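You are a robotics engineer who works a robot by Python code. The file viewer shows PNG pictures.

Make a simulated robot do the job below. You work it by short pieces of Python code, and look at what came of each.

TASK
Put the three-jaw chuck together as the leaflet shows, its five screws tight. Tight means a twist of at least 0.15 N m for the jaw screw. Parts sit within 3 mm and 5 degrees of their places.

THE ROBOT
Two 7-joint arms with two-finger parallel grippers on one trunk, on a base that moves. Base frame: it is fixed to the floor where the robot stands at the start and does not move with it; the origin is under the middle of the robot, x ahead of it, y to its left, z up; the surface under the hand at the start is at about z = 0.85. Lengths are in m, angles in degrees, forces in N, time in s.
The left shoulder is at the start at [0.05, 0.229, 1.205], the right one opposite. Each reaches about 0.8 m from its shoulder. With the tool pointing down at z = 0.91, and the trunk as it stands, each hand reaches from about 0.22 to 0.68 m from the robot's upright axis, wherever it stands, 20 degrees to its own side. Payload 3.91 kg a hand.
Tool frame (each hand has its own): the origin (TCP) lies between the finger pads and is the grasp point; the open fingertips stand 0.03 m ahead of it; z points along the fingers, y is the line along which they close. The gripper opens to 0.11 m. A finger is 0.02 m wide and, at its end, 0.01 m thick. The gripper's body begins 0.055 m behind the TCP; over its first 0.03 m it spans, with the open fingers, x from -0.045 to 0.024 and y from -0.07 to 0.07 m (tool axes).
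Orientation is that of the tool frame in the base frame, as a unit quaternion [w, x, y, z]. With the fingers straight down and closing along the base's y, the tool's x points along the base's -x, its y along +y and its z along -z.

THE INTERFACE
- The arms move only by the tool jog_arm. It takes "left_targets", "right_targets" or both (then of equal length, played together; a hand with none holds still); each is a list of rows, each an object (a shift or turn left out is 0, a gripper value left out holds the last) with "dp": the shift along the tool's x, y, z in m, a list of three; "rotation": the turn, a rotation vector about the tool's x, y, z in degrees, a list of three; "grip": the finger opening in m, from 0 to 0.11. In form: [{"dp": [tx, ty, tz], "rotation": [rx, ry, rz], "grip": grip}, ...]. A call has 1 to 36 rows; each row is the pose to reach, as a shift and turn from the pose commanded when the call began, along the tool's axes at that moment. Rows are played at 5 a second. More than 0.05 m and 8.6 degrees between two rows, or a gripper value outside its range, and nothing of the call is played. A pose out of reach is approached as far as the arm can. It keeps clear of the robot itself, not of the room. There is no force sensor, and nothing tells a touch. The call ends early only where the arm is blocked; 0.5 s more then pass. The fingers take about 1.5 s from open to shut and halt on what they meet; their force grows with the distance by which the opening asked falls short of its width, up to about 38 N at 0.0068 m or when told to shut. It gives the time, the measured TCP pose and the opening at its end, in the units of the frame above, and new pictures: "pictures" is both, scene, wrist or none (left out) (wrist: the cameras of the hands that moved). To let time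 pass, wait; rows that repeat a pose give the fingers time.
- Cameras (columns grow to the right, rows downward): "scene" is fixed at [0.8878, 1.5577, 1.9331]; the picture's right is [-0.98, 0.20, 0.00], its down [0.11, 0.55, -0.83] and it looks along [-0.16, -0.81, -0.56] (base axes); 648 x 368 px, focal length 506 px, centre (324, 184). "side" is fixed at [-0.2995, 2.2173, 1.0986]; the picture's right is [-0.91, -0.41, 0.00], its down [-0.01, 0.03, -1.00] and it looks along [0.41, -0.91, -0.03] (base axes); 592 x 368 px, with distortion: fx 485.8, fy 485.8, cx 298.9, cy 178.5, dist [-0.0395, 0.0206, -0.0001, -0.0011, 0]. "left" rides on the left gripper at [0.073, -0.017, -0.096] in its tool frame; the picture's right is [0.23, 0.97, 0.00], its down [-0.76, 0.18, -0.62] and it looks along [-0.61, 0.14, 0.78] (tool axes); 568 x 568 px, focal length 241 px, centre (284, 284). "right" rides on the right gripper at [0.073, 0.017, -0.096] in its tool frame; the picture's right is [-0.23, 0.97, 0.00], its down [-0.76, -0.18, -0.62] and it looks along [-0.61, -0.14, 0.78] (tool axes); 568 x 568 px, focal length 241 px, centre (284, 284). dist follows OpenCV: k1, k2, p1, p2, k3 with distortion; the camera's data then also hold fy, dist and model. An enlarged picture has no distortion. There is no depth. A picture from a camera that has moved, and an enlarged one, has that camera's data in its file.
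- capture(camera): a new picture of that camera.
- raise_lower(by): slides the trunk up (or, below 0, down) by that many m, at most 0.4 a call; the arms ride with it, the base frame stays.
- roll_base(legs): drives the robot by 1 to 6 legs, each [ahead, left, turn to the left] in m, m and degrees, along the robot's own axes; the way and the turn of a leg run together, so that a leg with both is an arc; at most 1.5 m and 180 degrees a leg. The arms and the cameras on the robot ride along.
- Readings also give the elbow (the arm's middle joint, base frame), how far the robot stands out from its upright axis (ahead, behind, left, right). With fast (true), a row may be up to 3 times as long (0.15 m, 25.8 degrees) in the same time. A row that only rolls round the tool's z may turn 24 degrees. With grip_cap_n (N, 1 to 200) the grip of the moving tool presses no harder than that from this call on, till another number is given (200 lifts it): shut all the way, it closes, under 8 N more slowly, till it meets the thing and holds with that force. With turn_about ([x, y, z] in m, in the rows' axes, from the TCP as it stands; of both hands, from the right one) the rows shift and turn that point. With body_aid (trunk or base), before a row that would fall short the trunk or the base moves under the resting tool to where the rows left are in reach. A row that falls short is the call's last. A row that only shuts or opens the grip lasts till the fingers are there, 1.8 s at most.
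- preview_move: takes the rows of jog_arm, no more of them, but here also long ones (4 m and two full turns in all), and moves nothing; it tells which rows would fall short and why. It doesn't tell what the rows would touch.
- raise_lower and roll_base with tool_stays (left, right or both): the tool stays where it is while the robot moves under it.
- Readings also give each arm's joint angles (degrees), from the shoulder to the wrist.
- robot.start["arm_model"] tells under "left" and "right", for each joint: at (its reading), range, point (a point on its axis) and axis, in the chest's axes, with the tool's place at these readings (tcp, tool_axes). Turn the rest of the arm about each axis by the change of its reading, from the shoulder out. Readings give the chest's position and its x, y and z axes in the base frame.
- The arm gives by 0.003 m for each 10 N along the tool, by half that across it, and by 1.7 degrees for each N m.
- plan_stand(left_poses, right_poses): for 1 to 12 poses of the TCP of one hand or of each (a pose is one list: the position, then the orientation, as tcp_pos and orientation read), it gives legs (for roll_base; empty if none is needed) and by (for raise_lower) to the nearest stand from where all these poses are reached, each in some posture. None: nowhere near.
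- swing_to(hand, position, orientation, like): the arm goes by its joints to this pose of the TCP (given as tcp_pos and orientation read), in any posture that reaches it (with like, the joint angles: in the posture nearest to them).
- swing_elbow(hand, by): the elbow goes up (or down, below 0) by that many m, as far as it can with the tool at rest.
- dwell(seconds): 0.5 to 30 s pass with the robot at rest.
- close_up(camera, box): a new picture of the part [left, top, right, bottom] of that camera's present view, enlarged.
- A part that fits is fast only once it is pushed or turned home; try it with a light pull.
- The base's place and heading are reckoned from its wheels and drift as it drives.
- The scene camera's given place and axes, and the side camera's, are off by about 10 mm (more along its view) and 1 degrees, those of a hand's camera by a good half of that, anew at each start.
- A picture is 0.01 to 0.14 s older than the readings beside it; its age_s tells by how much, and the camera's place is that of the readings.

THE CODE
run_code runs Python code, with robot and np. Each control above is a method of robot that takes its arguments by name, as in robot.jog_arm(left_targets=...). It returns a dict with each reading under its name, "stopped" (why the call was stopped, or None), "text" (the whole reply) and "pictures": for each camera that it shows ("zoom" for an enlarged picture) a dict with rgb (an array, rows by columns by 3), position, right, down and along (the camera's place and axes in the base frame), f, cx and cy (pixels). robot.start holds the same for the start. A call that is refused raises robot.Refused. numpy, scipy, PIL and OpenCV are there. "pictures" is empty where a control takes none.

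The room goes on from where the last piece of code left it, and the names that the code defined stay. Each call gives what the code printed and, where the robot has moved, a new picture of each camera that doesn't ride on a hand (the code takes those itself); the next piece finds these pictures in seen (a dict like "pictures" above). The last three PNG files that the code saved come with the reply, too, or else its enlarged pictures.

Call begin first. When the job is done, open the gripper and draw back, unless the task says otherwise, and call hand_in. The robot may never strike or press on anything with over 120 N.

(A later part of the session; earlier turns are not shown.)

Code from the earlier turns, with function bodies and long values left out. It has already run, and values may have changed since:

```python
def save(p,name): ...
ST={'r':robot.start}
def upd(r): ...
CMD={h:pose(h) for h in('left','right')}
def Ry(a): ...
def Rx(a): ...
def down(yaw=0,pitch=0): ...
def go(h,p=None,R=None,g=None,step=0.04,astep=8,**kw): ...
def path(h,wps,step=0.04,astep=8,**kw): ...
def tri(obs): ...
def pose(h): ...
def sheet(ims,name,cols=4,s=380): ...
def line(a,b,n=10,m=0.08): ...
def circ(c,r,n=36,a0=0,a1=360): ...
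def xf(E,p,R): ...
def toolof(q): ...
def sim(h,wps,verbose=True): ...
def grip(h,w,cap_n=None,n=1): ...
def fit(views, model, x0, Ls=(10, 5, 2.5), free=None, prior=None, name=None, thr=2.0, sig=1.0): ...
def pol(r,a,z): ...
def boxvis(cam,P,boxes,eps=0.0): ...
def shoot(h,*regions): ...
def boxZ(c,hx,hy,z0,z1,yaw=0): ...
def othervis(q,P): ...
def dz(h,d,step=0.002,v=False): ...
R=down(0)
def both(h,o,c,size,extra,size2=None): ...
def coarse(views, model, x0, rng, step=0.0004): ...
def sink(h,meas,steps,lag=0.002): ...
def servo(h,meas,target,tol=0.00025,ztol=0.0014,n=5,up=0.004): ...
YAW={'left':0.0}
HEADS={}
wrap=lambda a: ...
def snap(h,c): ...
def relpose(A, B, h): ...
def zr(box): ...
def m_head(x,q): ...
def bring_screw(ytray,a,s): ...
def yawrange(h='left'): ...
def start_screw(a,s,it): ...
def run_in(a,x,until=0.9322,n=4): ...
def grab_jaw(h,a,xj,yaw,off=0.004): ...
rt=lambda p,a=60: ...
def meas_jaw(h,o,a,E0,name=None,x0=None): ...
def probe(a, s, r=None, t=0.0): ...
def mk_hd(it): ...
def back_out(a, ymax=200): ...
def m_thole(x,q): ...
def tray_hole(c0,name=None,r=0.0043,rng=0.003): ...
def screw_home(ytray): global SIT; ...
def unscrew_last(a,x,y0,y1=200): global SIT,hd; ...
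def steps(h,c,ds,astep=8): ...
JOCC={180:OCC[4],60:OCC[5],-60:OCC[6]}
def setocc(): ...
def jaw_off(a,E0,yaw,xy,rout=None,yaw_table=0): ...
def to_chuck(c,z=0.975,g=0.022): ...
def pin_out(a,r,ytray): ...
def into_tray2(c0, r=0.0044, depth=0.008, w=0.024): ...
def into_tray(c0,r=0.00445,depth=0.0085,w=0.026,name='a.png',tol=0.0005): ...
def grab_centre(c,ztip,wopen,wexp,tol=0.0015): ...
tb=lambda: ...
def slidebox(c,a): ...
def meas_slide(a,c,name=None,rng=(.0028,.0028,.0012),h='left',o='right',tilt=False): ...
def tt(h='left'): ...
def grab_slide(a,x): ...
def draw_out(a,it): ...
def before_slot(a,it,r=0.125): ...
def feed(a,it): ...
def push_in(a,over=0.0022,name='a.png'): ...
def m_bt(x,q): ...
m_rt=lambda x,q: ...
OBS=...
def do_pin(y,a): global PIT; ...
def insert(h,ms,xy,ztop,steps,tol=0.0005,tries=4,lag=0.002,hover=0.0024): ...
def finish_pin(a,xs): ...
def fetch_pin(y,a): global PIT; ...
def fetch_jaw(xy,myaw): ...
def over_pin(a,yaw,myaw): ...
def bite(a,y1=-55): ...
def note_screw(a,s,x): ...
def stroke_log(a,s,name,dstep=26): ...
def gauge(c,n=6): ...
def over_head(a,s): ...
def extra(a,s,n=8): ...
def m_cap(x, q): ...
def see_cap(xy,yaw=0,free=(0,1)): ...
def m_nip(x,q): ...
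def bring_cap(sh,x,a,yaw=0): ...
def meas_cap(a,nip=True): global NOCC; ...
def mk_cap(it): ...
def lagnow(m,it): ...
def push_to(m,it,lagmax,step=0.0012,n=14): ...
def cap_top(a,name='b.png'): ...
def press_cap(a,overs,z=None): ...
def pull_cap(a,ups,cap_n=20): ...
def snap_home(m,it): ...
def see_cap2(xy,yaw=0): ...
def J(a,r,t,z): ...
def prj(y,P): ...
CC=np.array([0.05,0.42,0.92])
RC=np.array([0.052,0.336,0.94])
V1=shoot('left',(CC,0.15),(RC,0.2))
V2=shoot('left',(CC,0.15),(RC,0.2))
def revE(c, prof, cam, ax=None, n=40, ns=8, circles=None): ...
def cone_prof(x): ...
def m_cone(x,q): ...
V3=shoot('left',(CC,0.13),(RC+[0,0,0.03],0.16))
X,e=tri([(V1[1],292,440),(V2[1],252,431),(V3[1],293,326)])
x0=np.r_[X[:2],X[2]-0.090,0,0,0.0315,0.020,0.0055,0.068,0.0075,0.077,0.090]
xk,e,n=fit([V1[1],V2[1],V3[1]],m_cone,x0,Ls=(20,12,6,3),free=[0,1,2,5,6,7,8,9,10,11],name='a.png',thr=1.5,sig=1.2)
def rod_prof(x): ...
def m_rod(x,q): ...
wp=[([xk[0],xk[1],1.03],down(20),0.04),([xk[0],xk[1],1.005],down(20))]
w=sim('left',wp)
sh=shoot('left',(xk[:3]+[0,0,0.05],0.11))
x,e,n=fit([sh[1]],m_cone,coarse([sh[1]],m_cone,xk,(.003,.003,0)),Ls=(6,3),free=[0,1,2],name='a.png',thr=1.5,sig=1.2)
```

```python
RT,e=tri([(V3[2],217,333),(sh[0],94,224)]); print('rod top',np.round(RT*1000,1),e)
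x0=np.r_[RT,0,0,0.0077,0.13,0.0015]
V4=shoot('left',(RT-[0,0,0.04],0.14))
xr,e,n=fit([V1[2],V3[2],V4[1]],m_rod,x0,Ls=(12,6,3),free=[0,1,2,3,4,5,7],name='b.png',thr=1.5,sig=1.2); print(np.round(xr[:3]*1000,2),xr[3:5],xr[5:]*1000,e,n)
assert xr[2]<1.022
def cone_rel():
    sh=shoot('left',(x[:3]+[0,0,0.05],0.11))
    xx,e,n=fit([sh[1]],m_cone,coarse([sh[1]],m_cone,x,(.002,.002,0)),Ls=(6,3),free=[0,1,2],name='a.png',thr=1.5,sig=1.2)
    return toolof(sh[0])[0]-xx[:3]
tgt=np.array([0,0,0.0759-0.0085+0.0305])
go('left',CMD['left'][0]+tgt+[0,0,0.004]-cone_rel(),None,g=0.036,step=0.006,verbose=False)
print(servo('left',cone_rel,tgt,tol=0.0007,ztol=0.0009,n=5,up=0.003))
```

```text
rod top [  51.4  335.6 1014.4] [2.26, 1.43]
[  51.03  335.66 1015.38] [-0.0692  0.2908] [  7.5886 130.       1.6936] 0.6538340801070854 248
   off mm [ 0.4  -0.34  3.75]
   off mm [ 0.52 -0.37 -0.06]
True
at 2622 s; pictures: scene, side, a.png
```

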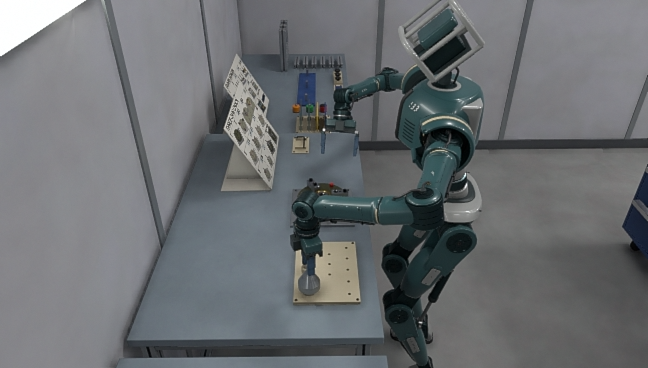

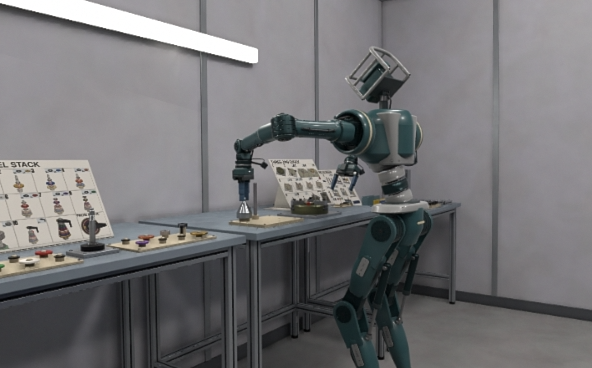

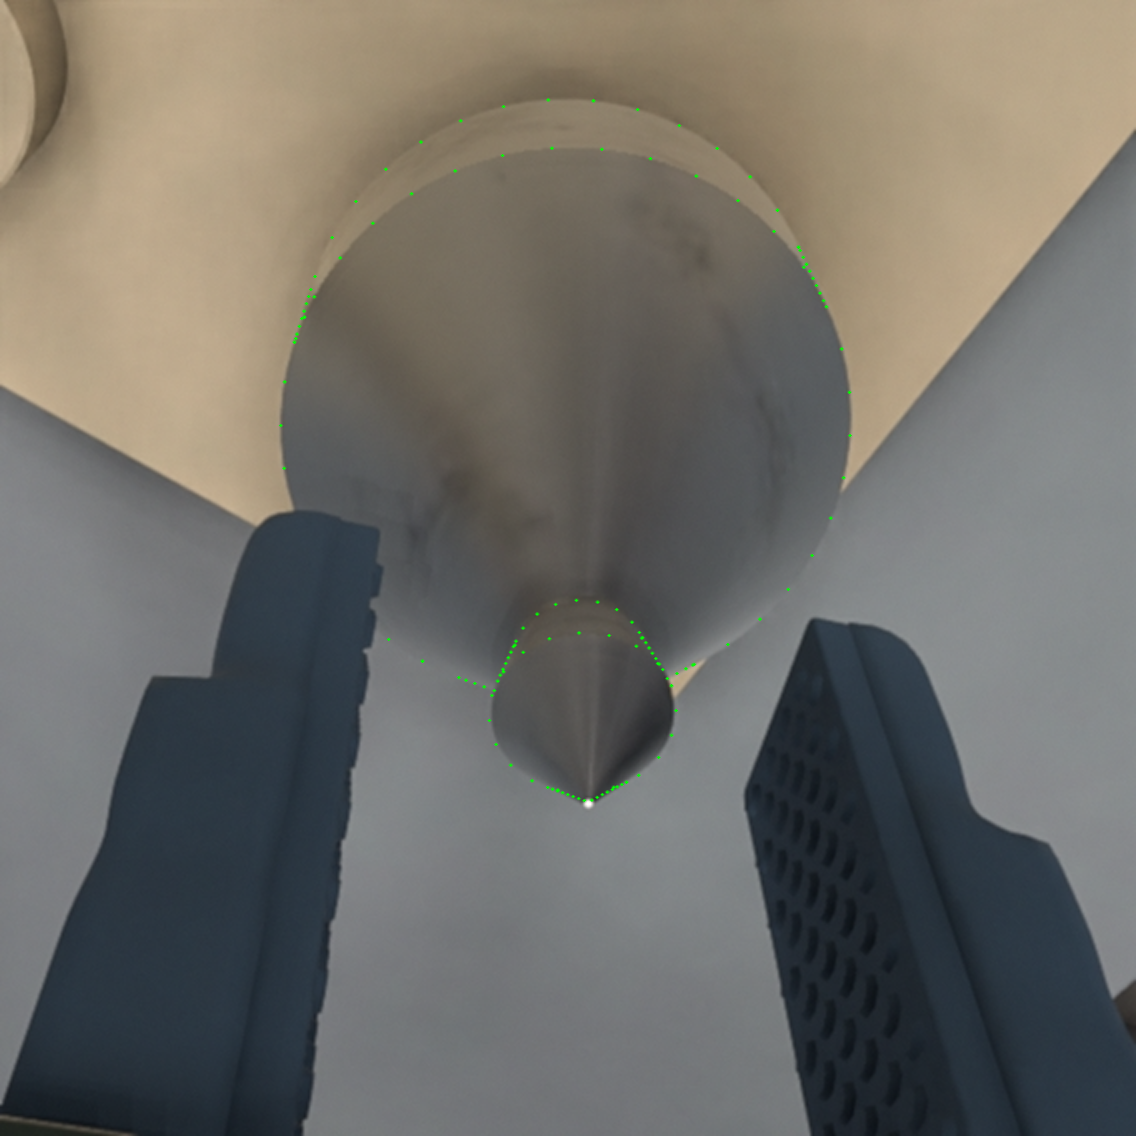

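```python
w=grip('left',0,200,3); assert 0.012<w<0.0165
def cone_in_tool(name='a.png',free=(0,1,2,3,4)):
    p,R=pose('left'); g=np.r_[p+R@[0,0,0.098],xk[3:]]
    sh=shoot('left',(g[:3]+[0,0,0.05],0.11)); tp,tR=toolof(sh[0]); g[:3]=tp+tR@[0,0,0.098]
    xx,e,n=fit([sh[1]],m_cone,coarse([sh[1]],m_cone,g,(.002,.002,.002)),Ls=(6,3),free=list(free),prior=np.r_[.003,.003,.003,2,2,np.ones(7)],name=name,thr=1.5,sig=1.2)
    print('   cone',np.round(xx[:3]*1000,2),np.round(xx[3:5],2),'in tool',np.round(tR.T@(xx[:3]-tp)*1000,2),round(e,2),n,'arm lag',np.round((pose('left')[0]-CMD['left'][0])*1000,1),ST['r']['left_grip_width']); return xx
x1=cone_in_tool(None)
dz('left',0.009,0.002); x1=cone_in_tool(None)
upd(robot.dwell(seconds=4)); x1=cone_in_tool()
```

```text
left grip 0.0148
   cone [ 39.9  415.02 879.35] [-0.14 -0.06] in tool [ 0.3  -0.06 97.68] 0.21 103 arm lag [ 2.3 -0.7 -0.1] 0.0148
   cone [ 40.29 415.12 890.44] [-0.22 -0.22] in tool [ 0.05 -0.19 97.69] 0.26 102 arm lag [ 2.  -0.5  0.8] 0.0148
   cone [ 39.58 414.88 889.54] [-0.17 -0.22] in tool [ 0.06 -0.17 97.73] 0.27 99 arm lag [ 1.2 -0.9  0.8] 0.0148
at 2630 s; pictures: scene, side, a.png
```

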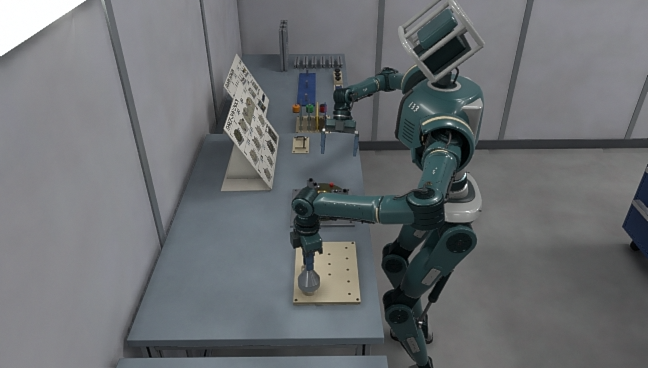

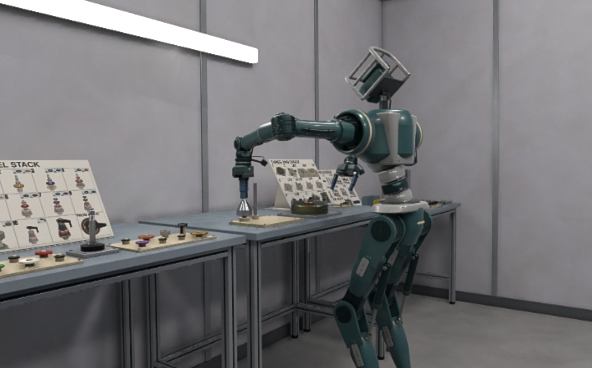

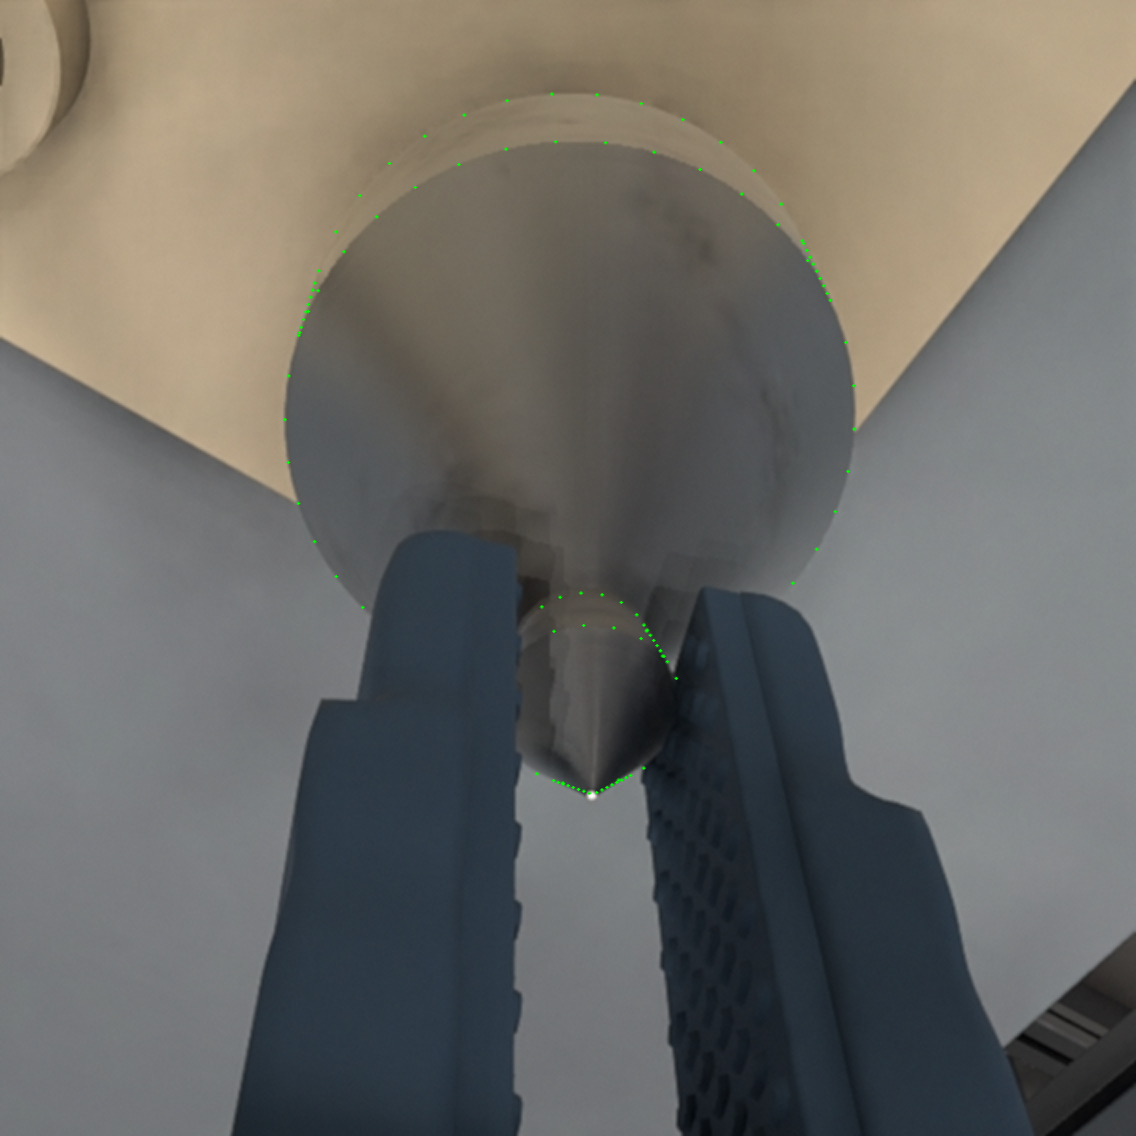

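```python
dz('left',0.03,0.003); x1=cone_in_tool(None)
p=CMD['left'][0]
wp=[([p[0],p[1],1.085],down(20)),([-0.045,0.40,1.085],down(20)),([-0.045,0.25,1.085],down(10)),([-0.01,0.08,1.085],down(0)),([0,0,1.085],down(0))]
w=sim('left',wp); assert w[0]>0.02
path('left',wp,step=0.012,verbose=False); YAW['left']=0
upd(robot.dwell(seconds=1))
def coneocc(c): return [boxZ(c,.029,.029,c[2],c[2]+0.025,0),boxZ(c,.029,.029,c[2],c[2]+0.025,45),boxZ(c,.021,.021,c[2],c[2]+0.045,0),boxZ(c,.021,.021,c[2],c[2]+0.045,45),boxZ(c,.012,.012,c[2]-0.025,c[2]+0.085,0)]
def see_cone(g,free=(0,1,2,3,4),name='a.png',rng=(.003,.003,.003),size=0.13):
    s1,s2=both('left','right',g[:3]+[0,0,0.03],size,list(HEADS.values())+coneocc(g))
    def m(x,q):
        E,V=m_cone(x,q); return E,V&boxvis(q['position'],E[:,:3],list(JOCC.values())+list(HEADS.values()))
    xx,e,n=fit([s1[1],s2[1]],m,coarse([s1[1],s2[1]],m,g,rng,0.0005),Ls=(6,3),free=list(free),prior=np.r_[.003,.003,.003,2,2,np.ones(7)],name=name,thr=1.5,sig=1.2)
    tp,tR=toolof(s1[0]); print('   cone',np.round(xx[:3]*1000,2),np.round(xx[3:5],2),'in tool',np.round(tR.T@(xx[:3]-tp)*1000,2),round(e,2),n); return xx,s1,s2
p,R=pose('left'); xx,s1,s2=see_cone(np.r_[p+R@[0,0,0.0977],0,0,xk[5:]],free=(0,1,2,3,4,5,6,7,8,9,10,11))
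print(np.round(xx[5:]*1000,2))
```

```text
cone [ 39.18 414.75 917.67] [-0.2  -0.17] in tool [ 0.17 -0.19 97.59] 0.16 100 arm lag [ 0.9 -0.6 -1. ] 0.0148
worst (0.07577130080218694, 'body', 'rod', array([0.039, 0.416, 1.04 ])) end j [106.  22. -98. 104. -76.  85. -96.] elbow [-0.0484  0.2961  1.2952]
Traceback (most recent call last):
  File "code290", line 14, in <module>
    p,R=pose('left'); xx,s1,s2=see_cone(np.r_[p+R@[0,0,0.0977],0,0,xk[5:]],free=(0,1,2,3,4,5,6,7,8,9,10,11))
                               ~~~~~~~~^^^^^^^^^^^^^^^^^^^^^^^^^^^^^^^^^^^^^^^^^^^^^^^^^^^^^^^^^^^^^^^^^^^^^
  File "code290", line 12, in see_cone
    xx,e,n=fit([s1[1],s2[1]],m,coarse([s1[1],s2[1]],m,g,rng,0.0005),Ls=(6,3),free=list(free),prior=np.r_[.003,.003,.003,2,2,np.ones(7)],name=name,thr=1.5,sig=1.2)
           ~~~^^^^^^^^^^^^^^^^^^^^^^^^^^^^^^^^^^^^^^^^^^^^^^^^^^^^^^^^^^^^^^^^^^^^^^^^^^^^^^^^^^^^^^^^^^^^^^^^^^^^^^^^^^^^^^^^^^^^^^^^^^^^^^^^^^^^^^^^^^^^^^^^^^^^
  File "code56", line 26, in fit
    s=least_squares(f,x[free],loss='cauchy',f_scale=max(L/5,0.5),x_scale='jac'); x[free]=s.x
  File "code56", line 23, in f
    r=[((projN(q,model(xx,q)[0][:,:3])-m)*n).sum(1)[ok] for q,(m,n,ok) in zip(views,M)]
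         ~~~~~~~~~~~~~~~~~~~~~~~~~~~~~^~
ValueError: operands could not be broadcast together with shapes (148,2) (184,2)
at 2644 s; pictures: scene, side, 7341_zoom.png, 7343_zoom.png, 7344_zoom.png
```

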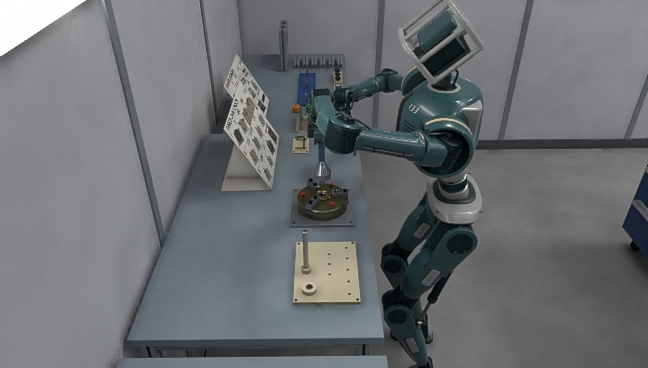

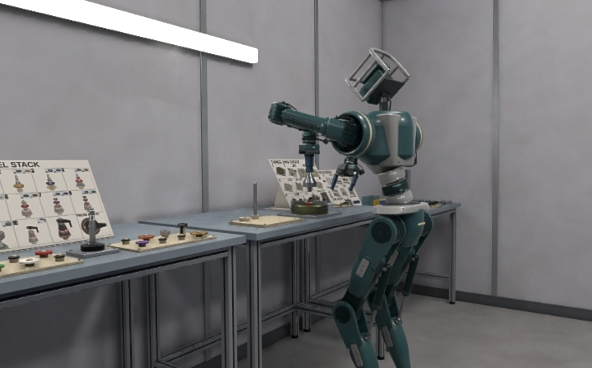

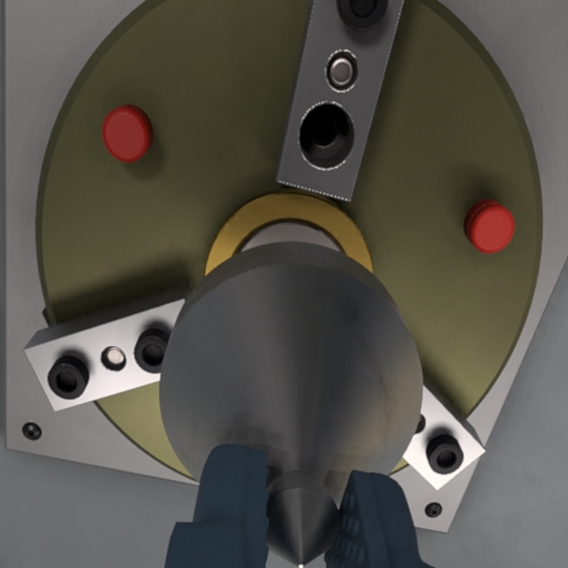

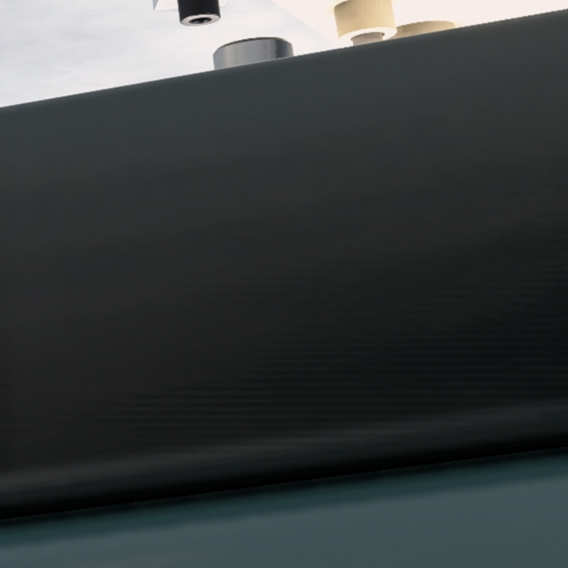

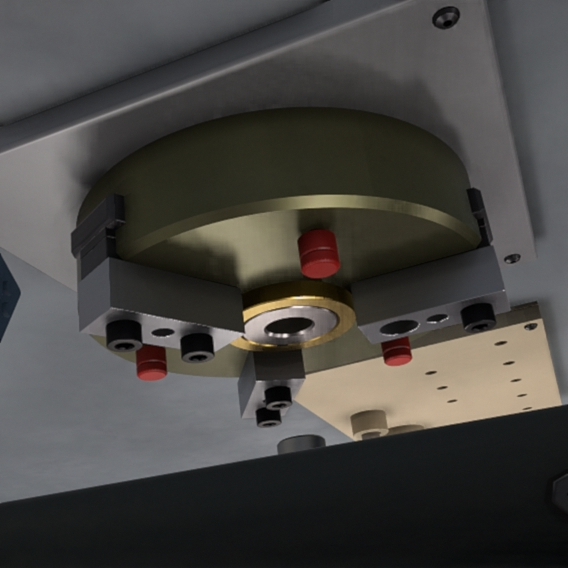

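```python
R0=OBS[-60][1]; print(np.degrees(np.arccos(-R0[2,2])),np.degrees(np.arctan2(R0[1,2],R0[0,2])))
Ra=R0@Ry(16); Rb=R0@Ry(-16); RH=Ra if Ra[2,2]>Rb[2,2] else Rb
HIGH=(np.array([-0.06,-0.185,1.01]),RH); w=sim('right',[HIGH]); assert w[0]>0.03
go('right',*HIGH,verbose=False); print(ST['r']['right_joint angles'])
p,R=pose('left'); g=np.r_[p+R@[0,0,0.0977],0,0,xk[5:]]
s2=shoot('right',(g[:3]+[0,0,0.02],0.13)); sheet([s2[0],s2[1]],'a.png',2,760)
```

```text
29.999999999999993 80.00000000000003
worst (0.14739371112289593, 'cam', 'table', array([-0.06 , -0.185,  1.01 ])) end j [ 42.  68. -50. 126. -79.  57. 139.] elbow [-0.3028 -0.5245  1.1224]
[41.4, 67.7, -50.1, 126.2, -79.3, 57.3, 139.5]
at 2645 s; pictures: scene, side, a.png
```

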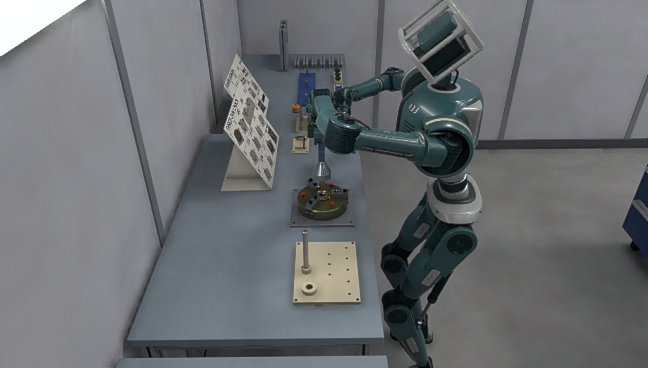

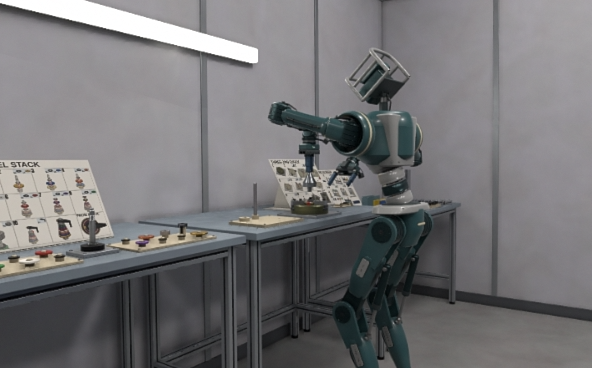

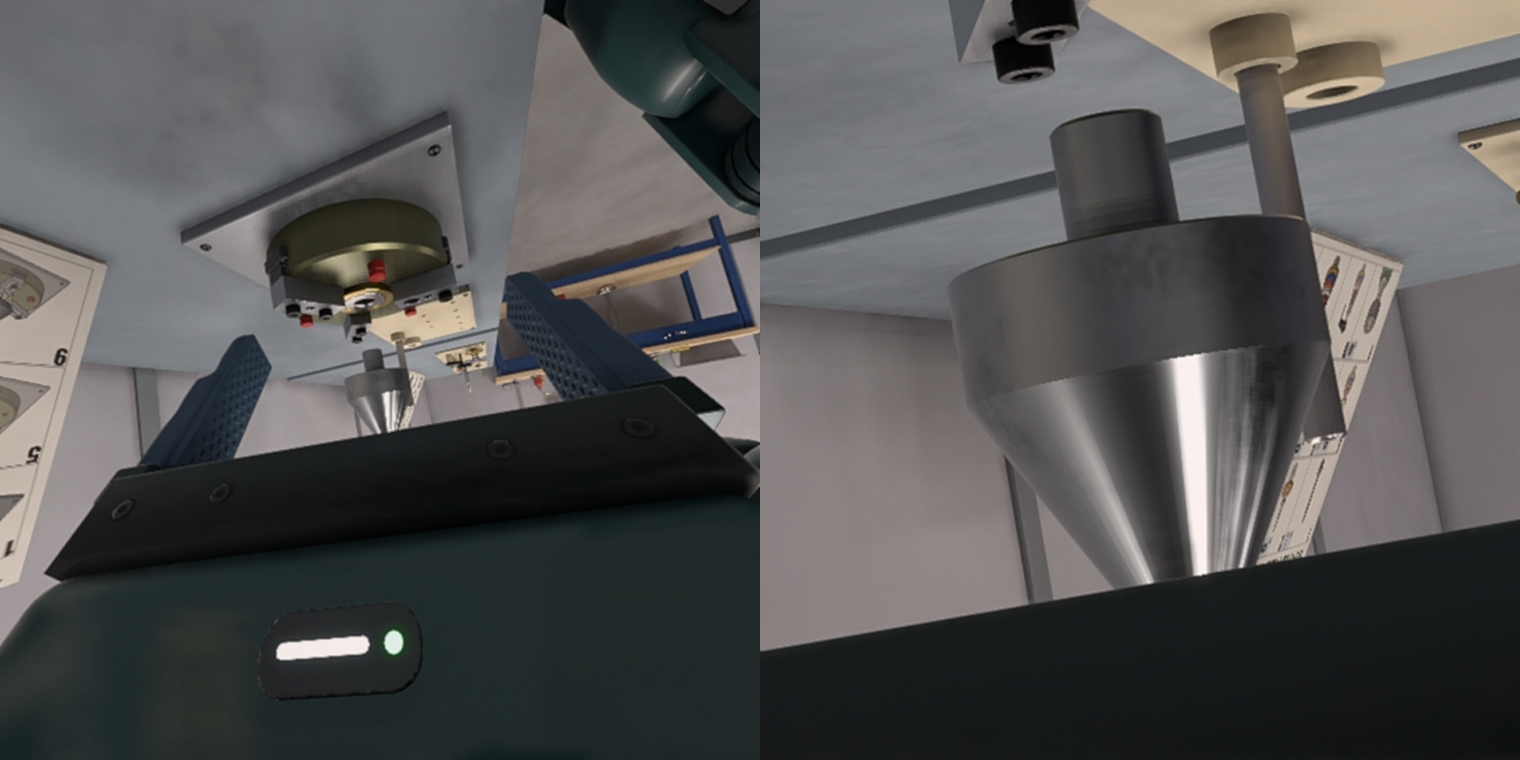

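```python
def cone_prof(x): return [(x[12],-x[13]),(x[12],-1e-5),(x[5],0),(x[5],x[6]),(x[7],x[8]),(x[9],x[10]),(0,x[11])]
def m_cone(x,q):
    E,V=revE(x[:3],cone_prof(x),q['position'],Rx(x[3])@Ry(x[4]),circles=(0,2,3,4,5),ns=10); return E,V&othervis(q,E[:,:3])
xk=np.r_[xk[:12],0.0098,0.0215]
def see_cone(g,free=(0,1,2,3,4),name='a.png',rng=(.003,.003,.003),size=0.13):
    s1,s2=both('left','right',g[:3]+[0,0,0.025],size,list(HEADS.values())+coneocc(g))
    def m(x,q):
        E,V=m_cone(x,q); return E,V&boxvis(q['position'],E[:,:3],list(JOCC.values())+list(HEADS.values()))&(E[:,2]>0.9105)
    g0=g if rng is None else coarse([s1[1],s2[1]],m,g,rng,0.0005)
    xx,e,n=fit([s1[1],s2[1]],m,g0,Ls=(7,3),free=list(free),prior=np.r_[.003,.003,.003,2,2,np.full(9,.002)],name=name,thr=1.5,sig=1.2)
    tp,tR=toolof(s1[0]); tip=xx[:3]+Rx(xx[3])@Ry(xx[4])@[0,0,-xx[13]]
    print('   cone',np.round(xx[:3]*1000,2),np.round(xx[3:5],2),'stub end',np.round(tip*1000,2),'in tool',np.round(tR.T@(tip-tp)*1000,2),round(e,2),n); return xx,tip,tR.T@(tip-tp)
p,R=pose('left'); xx,tip,KIT=see_cone(np.r_[p+R@[0,0,0.0977],0,0,xk[5:]],free=(0,1,2,3,4,5,6,12,13))
print(np.round(xx[5:]*1000,2))
```

```text
cone [  0.68  -1.82 984.45] [-0.34  0.15] stub end [  0.62  -1.95 962.57] in tool [  0.12  -0.34 120.29] 0.4 202
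[31.63 20.78  5.87 66.57  7.85 75.87 88.5   9.84 21.88]
at 2645 s; pictures: a.png
```

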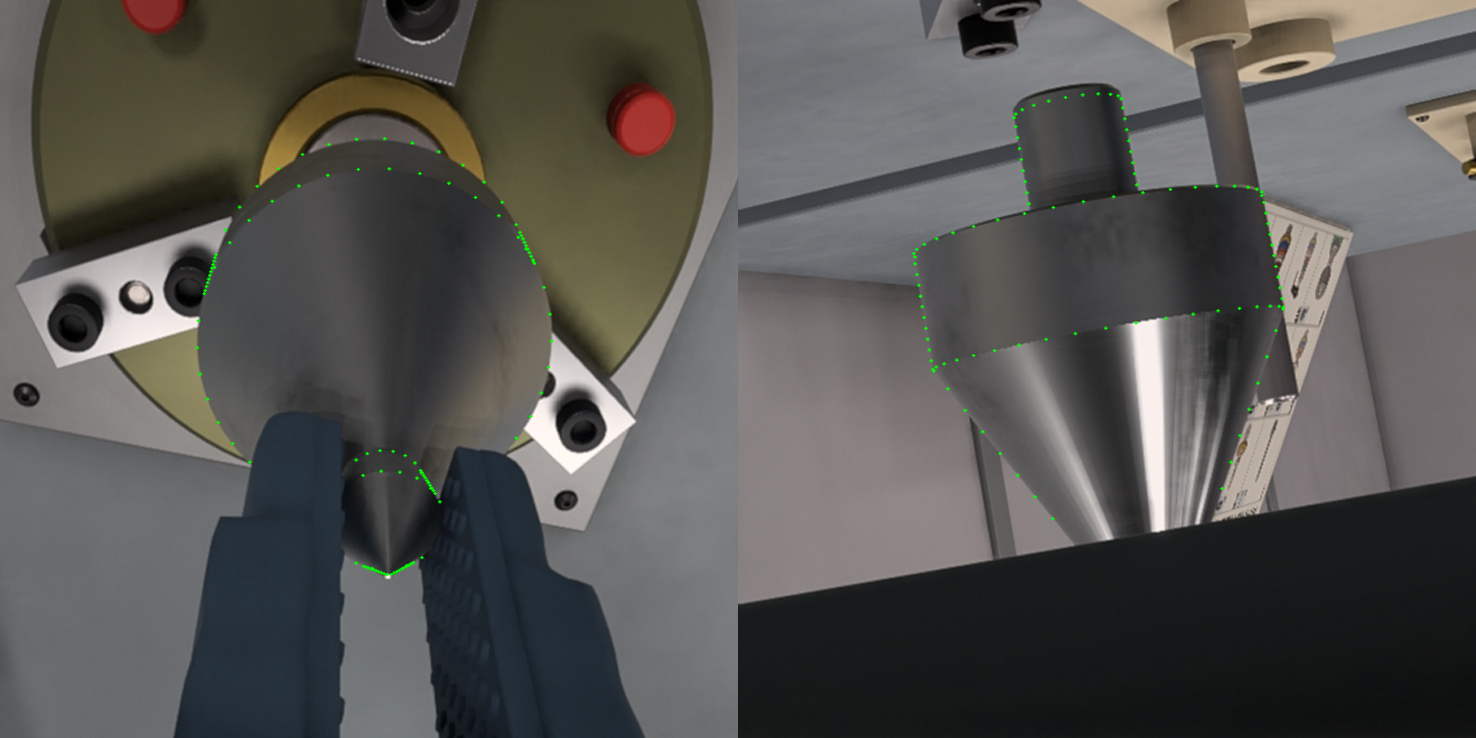

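```python
xk=np.r_[xk[:5],xx[5:]]
def mk(name=None):
    global XK_
    p,R=pose('left'); g=np.r_[p+R@[0,-0.0003,0.0984],0,0,xk[5:]]
    XK_,tip,it=see_cone(g,name=name,rng=(.002,.002,.0015)); return tip
go('left',CMD['left'][0]+np.array([-0.0004,0,0.920])-tip,None,step=0.008,verbose=False)
print(servo('left',mk,[-0.0004,0.0,0.9140],tol=0.0006,n=8,up=0.003)); t=mk('a.png')
```

```text
cone [ -1.22  -0.14 941.68] [-0.27  0.04] stub end [ -1.24  -0.24 919.8 ] in tool [  0.02  -0.27 120.2 ] 0.41 208
   off mm [-0.84 -0.24  5.8 ]
   cone [ -0.12   0.16 936.72] [-0.24  0.03] stub end [ -0.13   0.07 914.83] in tool [  0.01  -0.25 120.26] 0.36 215
   off mm [0.27 0.07 0.83]
True
   cone [ -0.12   0.16 936.73] [-0.22  0.02] stub end [ -0.13   0.08 914.85] in tool [  0.02  -0.24 120.25] 0.38 214
at 2648 s; pictures: scene, side, a.png
```

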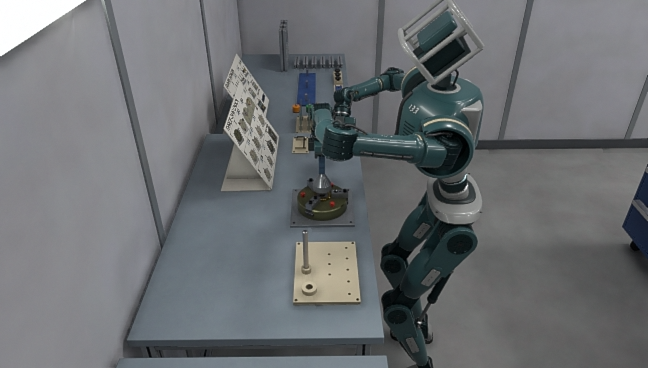

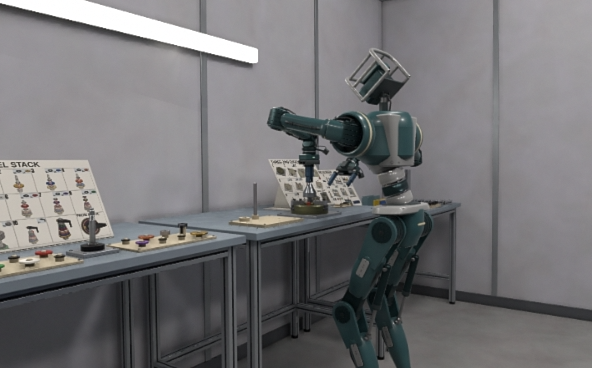

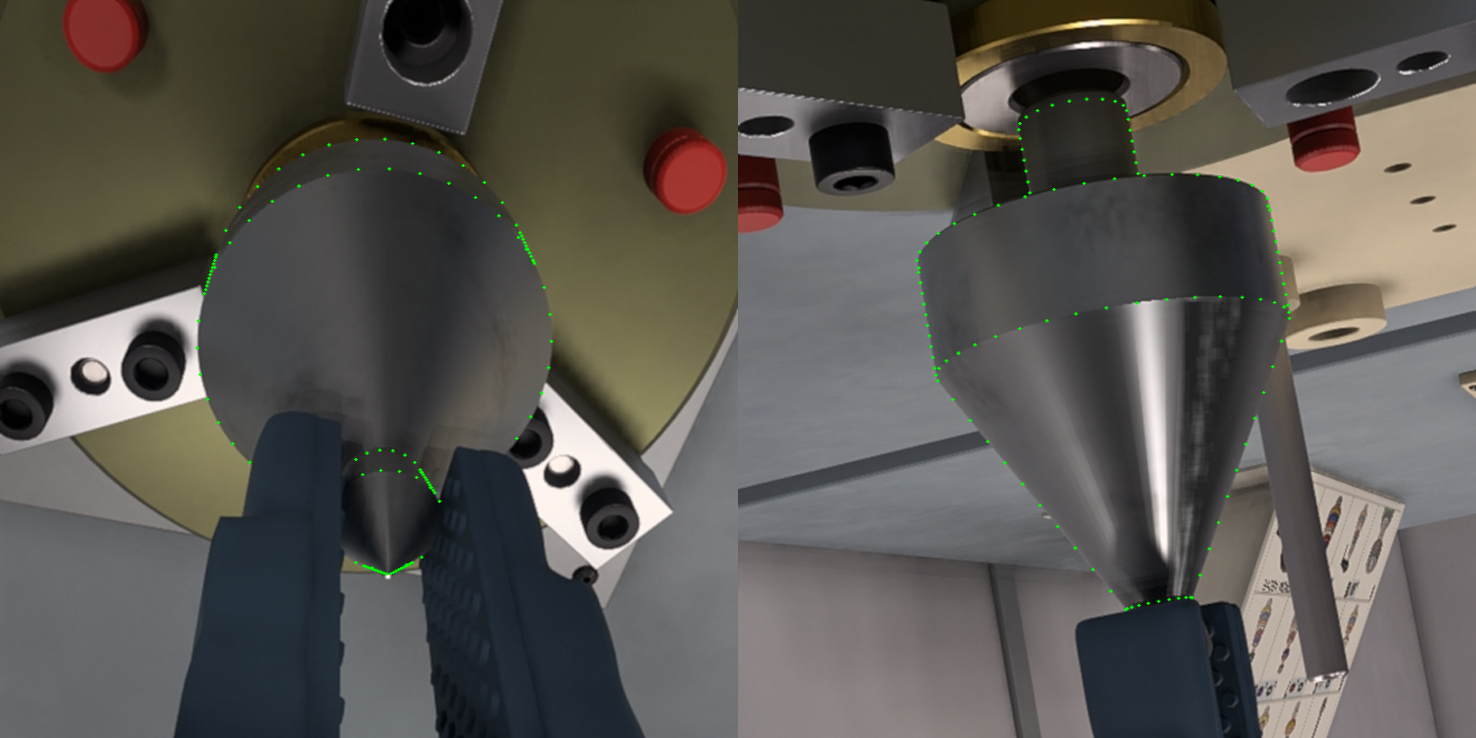

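```python
ok=sink('left',mk,[0.003,0.003,0.003,0.003,0.003,0.003,0.003,0.003,0.002],lag=0.0022); print(ok); t=mk('a.png')
```

```text
cone [ -0.12   0.17 936.72] [-0.23  0.03] stub end [ -0.13   0.08 914.84] in tool [  0.02  -0.23 120.25] 0.38 213
   cone [  0.47   0.73 933.99] [-0.22  0.07] stub end [  0.44   0.65 912.1 ] in tool [  0.09  -0.25 120.17] 0.33 210
   at [  0.44   0.65 912.1 ] lag 0.27
   cone [  0.19   0.7  930.51] [-0.49  0.38] stub end [  0.04   0.51 908.63] in tool [  0.38  -0.48 120.29] 0.32 199
   at [  0.04   0.51 908.63] lag -0.21
   cone [ -0.31   0.8  928.24] [-0.39  0.3 ] stub end [ -0.43   0.66 906.36] in tool [  0.42  -0.48 120.26] 0.36 210
   at [ -0.43   0.66 906.36] lag 0.52
   cone [ -0.15   0.7  924.25] [-0.29  0.3 ] stub end [ -0.27   0.59 902.37] in tool [  0.4   -0.48 120.21] 0.36 198
   at [ -0.27   0.59 902.37] lag -0.47
   cone [ -0.12   0.73 922.98] [-0.32  0.28] stub end [ -0.23   0.61 901.1 ] in tool [  0.36  -0.48 120.32] 0.33 195
   at [ -0.23   0.61 901.1 ] lag 1.26
   cone [ -0.16   0.65 922.97] [-0.25  0.09] stub end [ -0.19   0.55 901.09] in tool [  0.33  -0.49 120.23] 0.33 191
   at [ -0.19   0.55 901.09] lag 4.25
False
   cone [ -0.14   0.67 922.96] [-0.24  0.08] stub end [ -0.18   0.58 901.08] in tool [  0.31  -0.45 120.22] 0.3 191
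at 2652 s; pictures: scene, side, a.png
```

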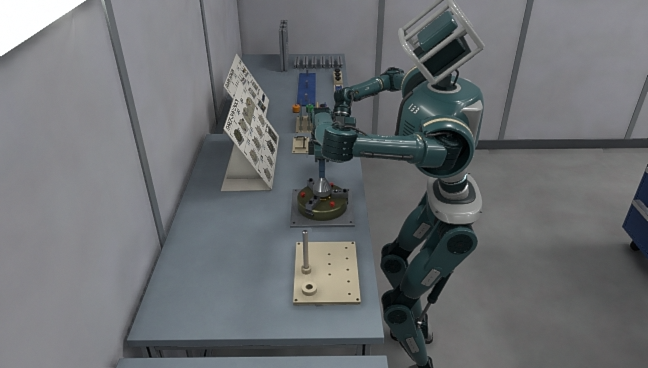

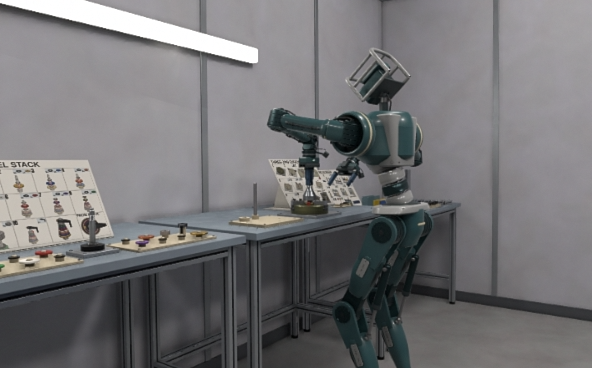

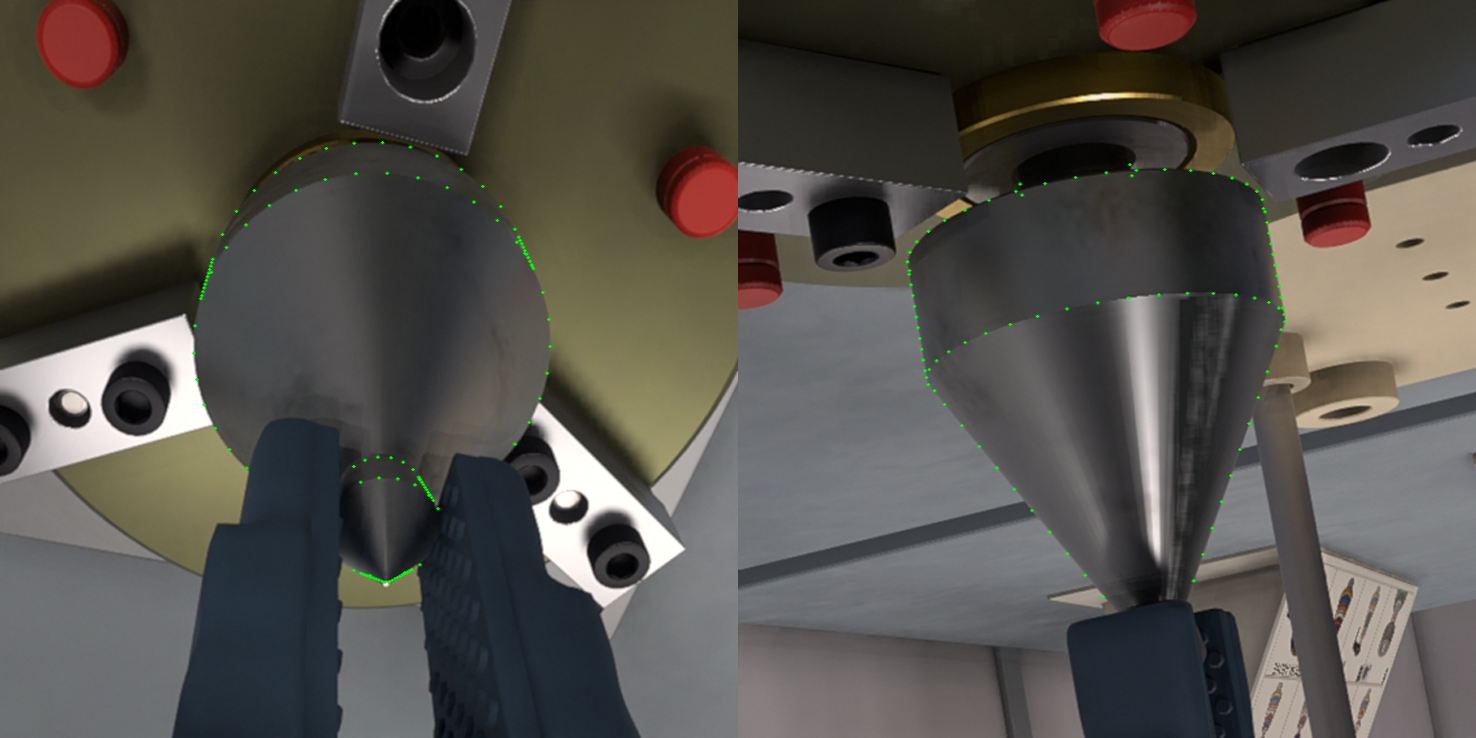

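```python
dz('left',0.0062,0.002); t=mk()
for k in range(4):
    e=np.array([-0.0003,-0.0002])-XK_[:2]
    if np.linalg.norm(e)<0.00035: break
    go('left',CMD['left'][0]+np.r_[e,0]+[0,0,0.001],None,verbose=False,chk=False); dz('left',-0.001); t=mk()
ok=sink('left',mk,[0.002,0.002,0.003,0.003,0.003],lag=0.0022); print(ok); t=mk('a.png')
```

```text
cone [ -0.3    0.82 924.58] [-0.42  0.03] stub end [ -0.31   0.66 902.7 ] in tool [ -0.09  -0.53 120.25] 0.36 215
   cone [ -0.3   -0.48 925.05] [-0.22  0.01] stub end [ -0.3   -0.56 903.17] in tool [ -0.07  -0.49 120.26] 0.39 197
   cone [ -0.3   -0.49 925.05] [-0.23  0.01] stub end [ -0.31  -0.57 903.17] in tool [ -0.07  -0.5  120.26] 0.37 196
   cone [ -0.68  -0.4  923.86] [-0.26 -0.06] stub end [ -0.66  -0.5  901.98] in tool [ -0.15  -0.49 120.34] 0.35 195
   at [ -0.66  -0.5  901.98] lag 0.81
   cone [ -0.35  -0.5  922.51] [-0.29  0.01] stub end [ -0.36  -0.6  900.63] in tool [ -0.13  -0.48 120.3 ] 0.36 196
   at [ -0.36  -0.6  900.63] lag 1.46
   cone [ -0.13  -0.07 918.82] [-0.4   0.04] stub end [ -0.15  -0.22 896.94] in tool [ -0.13  -0.48 120.4 ] 0.34 181
   at [ -0.15  -0.22 896.94] lag 0.77
   cone [ -0.    -0.11 916.11] [-0.34 -0.01] stub end [  0.    -0.24 894.23] in tool [ -0.18  -0.47 120.26] 0.33 171
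   at [  0.    -0.24 894.23] lag 1.06
   cone [ -0.49  -0.08 913.  ] [-0.38  0.03] stub end [ -0.5   -0.22 891.12] in tool [ -0.09  -0.45 120.31] 0.34 163
   at [ -0.5   -0.22 891.12] lag 0.95
True
   cone [ -0.49  -0.07 913.  ] [-0.37  0.04] stub end [ -0.51  -0.21 891.12] in tool [ -0.09  -0.45 120.32] 0.34 165
at 2657 s; pictures: scene, side, a.png
```

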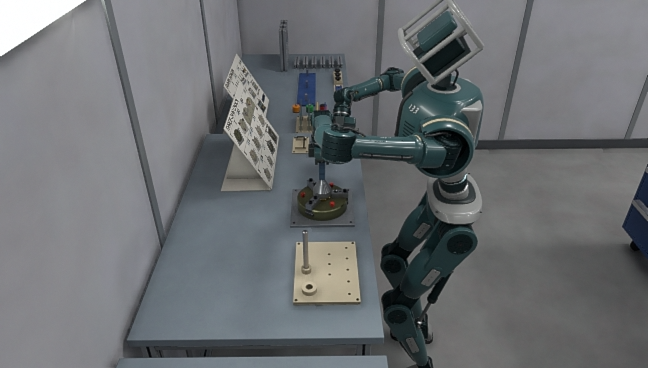

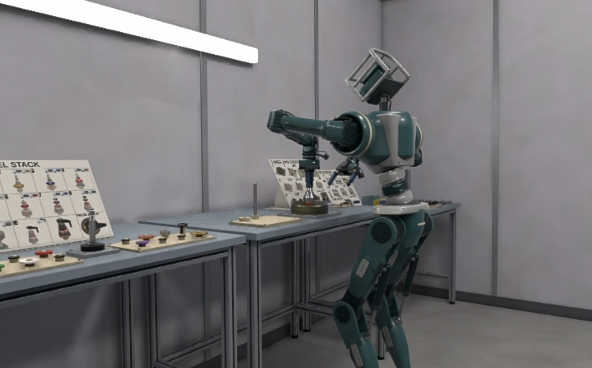

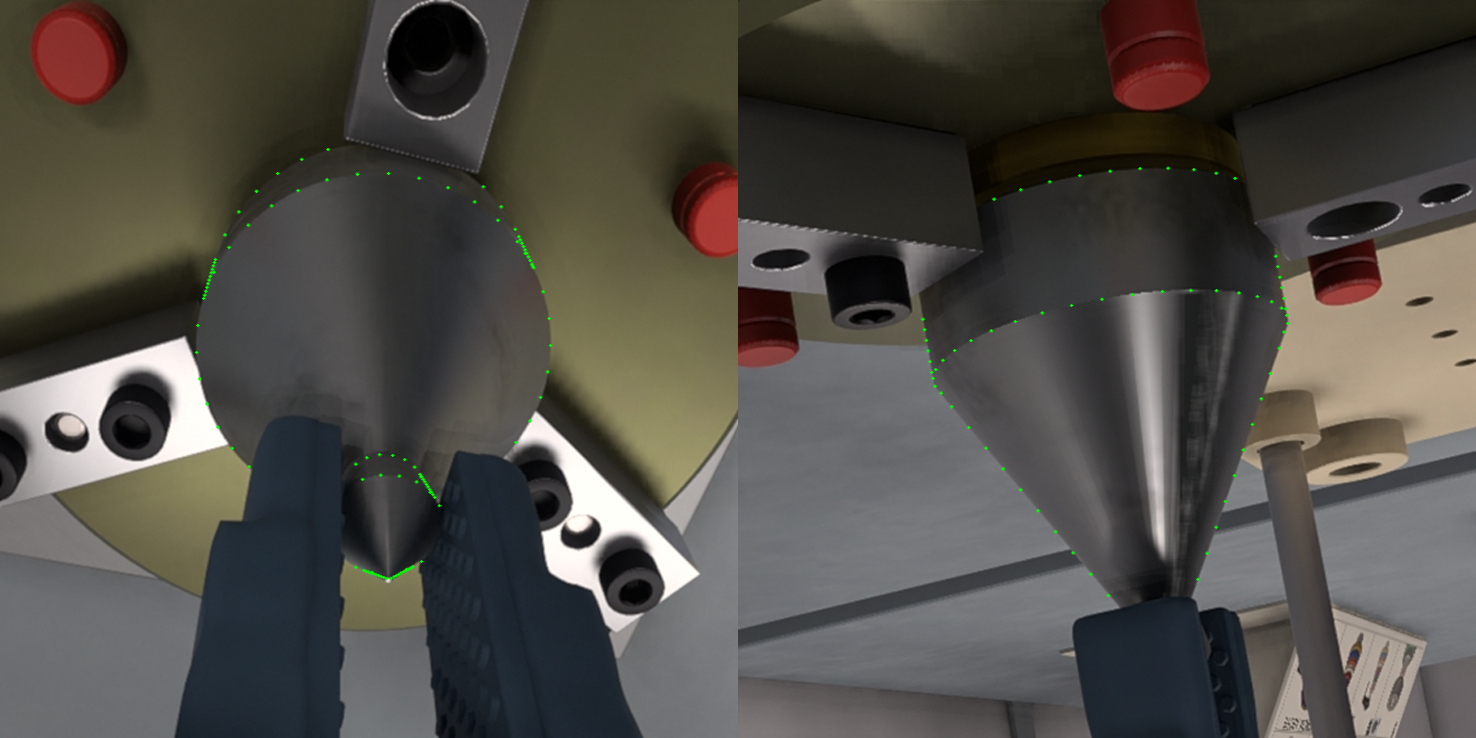

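```python
ok=sink('left',mk,[0.002,0.002,0.002,0.002,0.0015],lag=0.0042); t=mk('a.png')
```

```text
cone [ -0.49  -0.07 912.98] [-0.4   0.04] stub end [ -0.51  -0.22 891.09] in tool [ -0.09  -0.46 120.33] 0.36 167
   cone [ -0.22   0.02 910.69] [-0.38  0.01] stub end [ -0.23  -0.13 888.81] in tool [ -0.15  -0.47 120.27] 0.35 162
   at [ -0.23  -0.13 888.81] lag -0.29
   cone [ -0.04  -0.16 910.22] [-0.32  0.15] stub end [ -0.1   -0.29 888.34] in tool [  0.21  -0.47 120.23] 0.29 144
   at [ -0.1   -0.29 888.34] lag 1.25
   cone [ -0.02  -0.14 910.18] [-0.29  0.14] stub end [ -0.07  -0.25 888.3 ] in tool [  0.2   -0.46 120.24] 0.29 143
   at [ -0.07  -0.25 888.3 ] lag 3.2
   cone [ -0.07  -0.1  910.14] [-0.33  0.15] stub end [ -0.13  -0.23 888.26] in tool [  0.3   -0.45 120.29] 0.31 144
   at [ -0.13  -0.23 888.26] lag 5.16
   cone [ -0.05  -0.11 910.14] [-0.33  0.13] stub end [ -0.1   -0.23 888.26] in tool [  0.27  -0.45 120.28] 0.29 141
at 2659 s; pictures: scene, side, a.png
```

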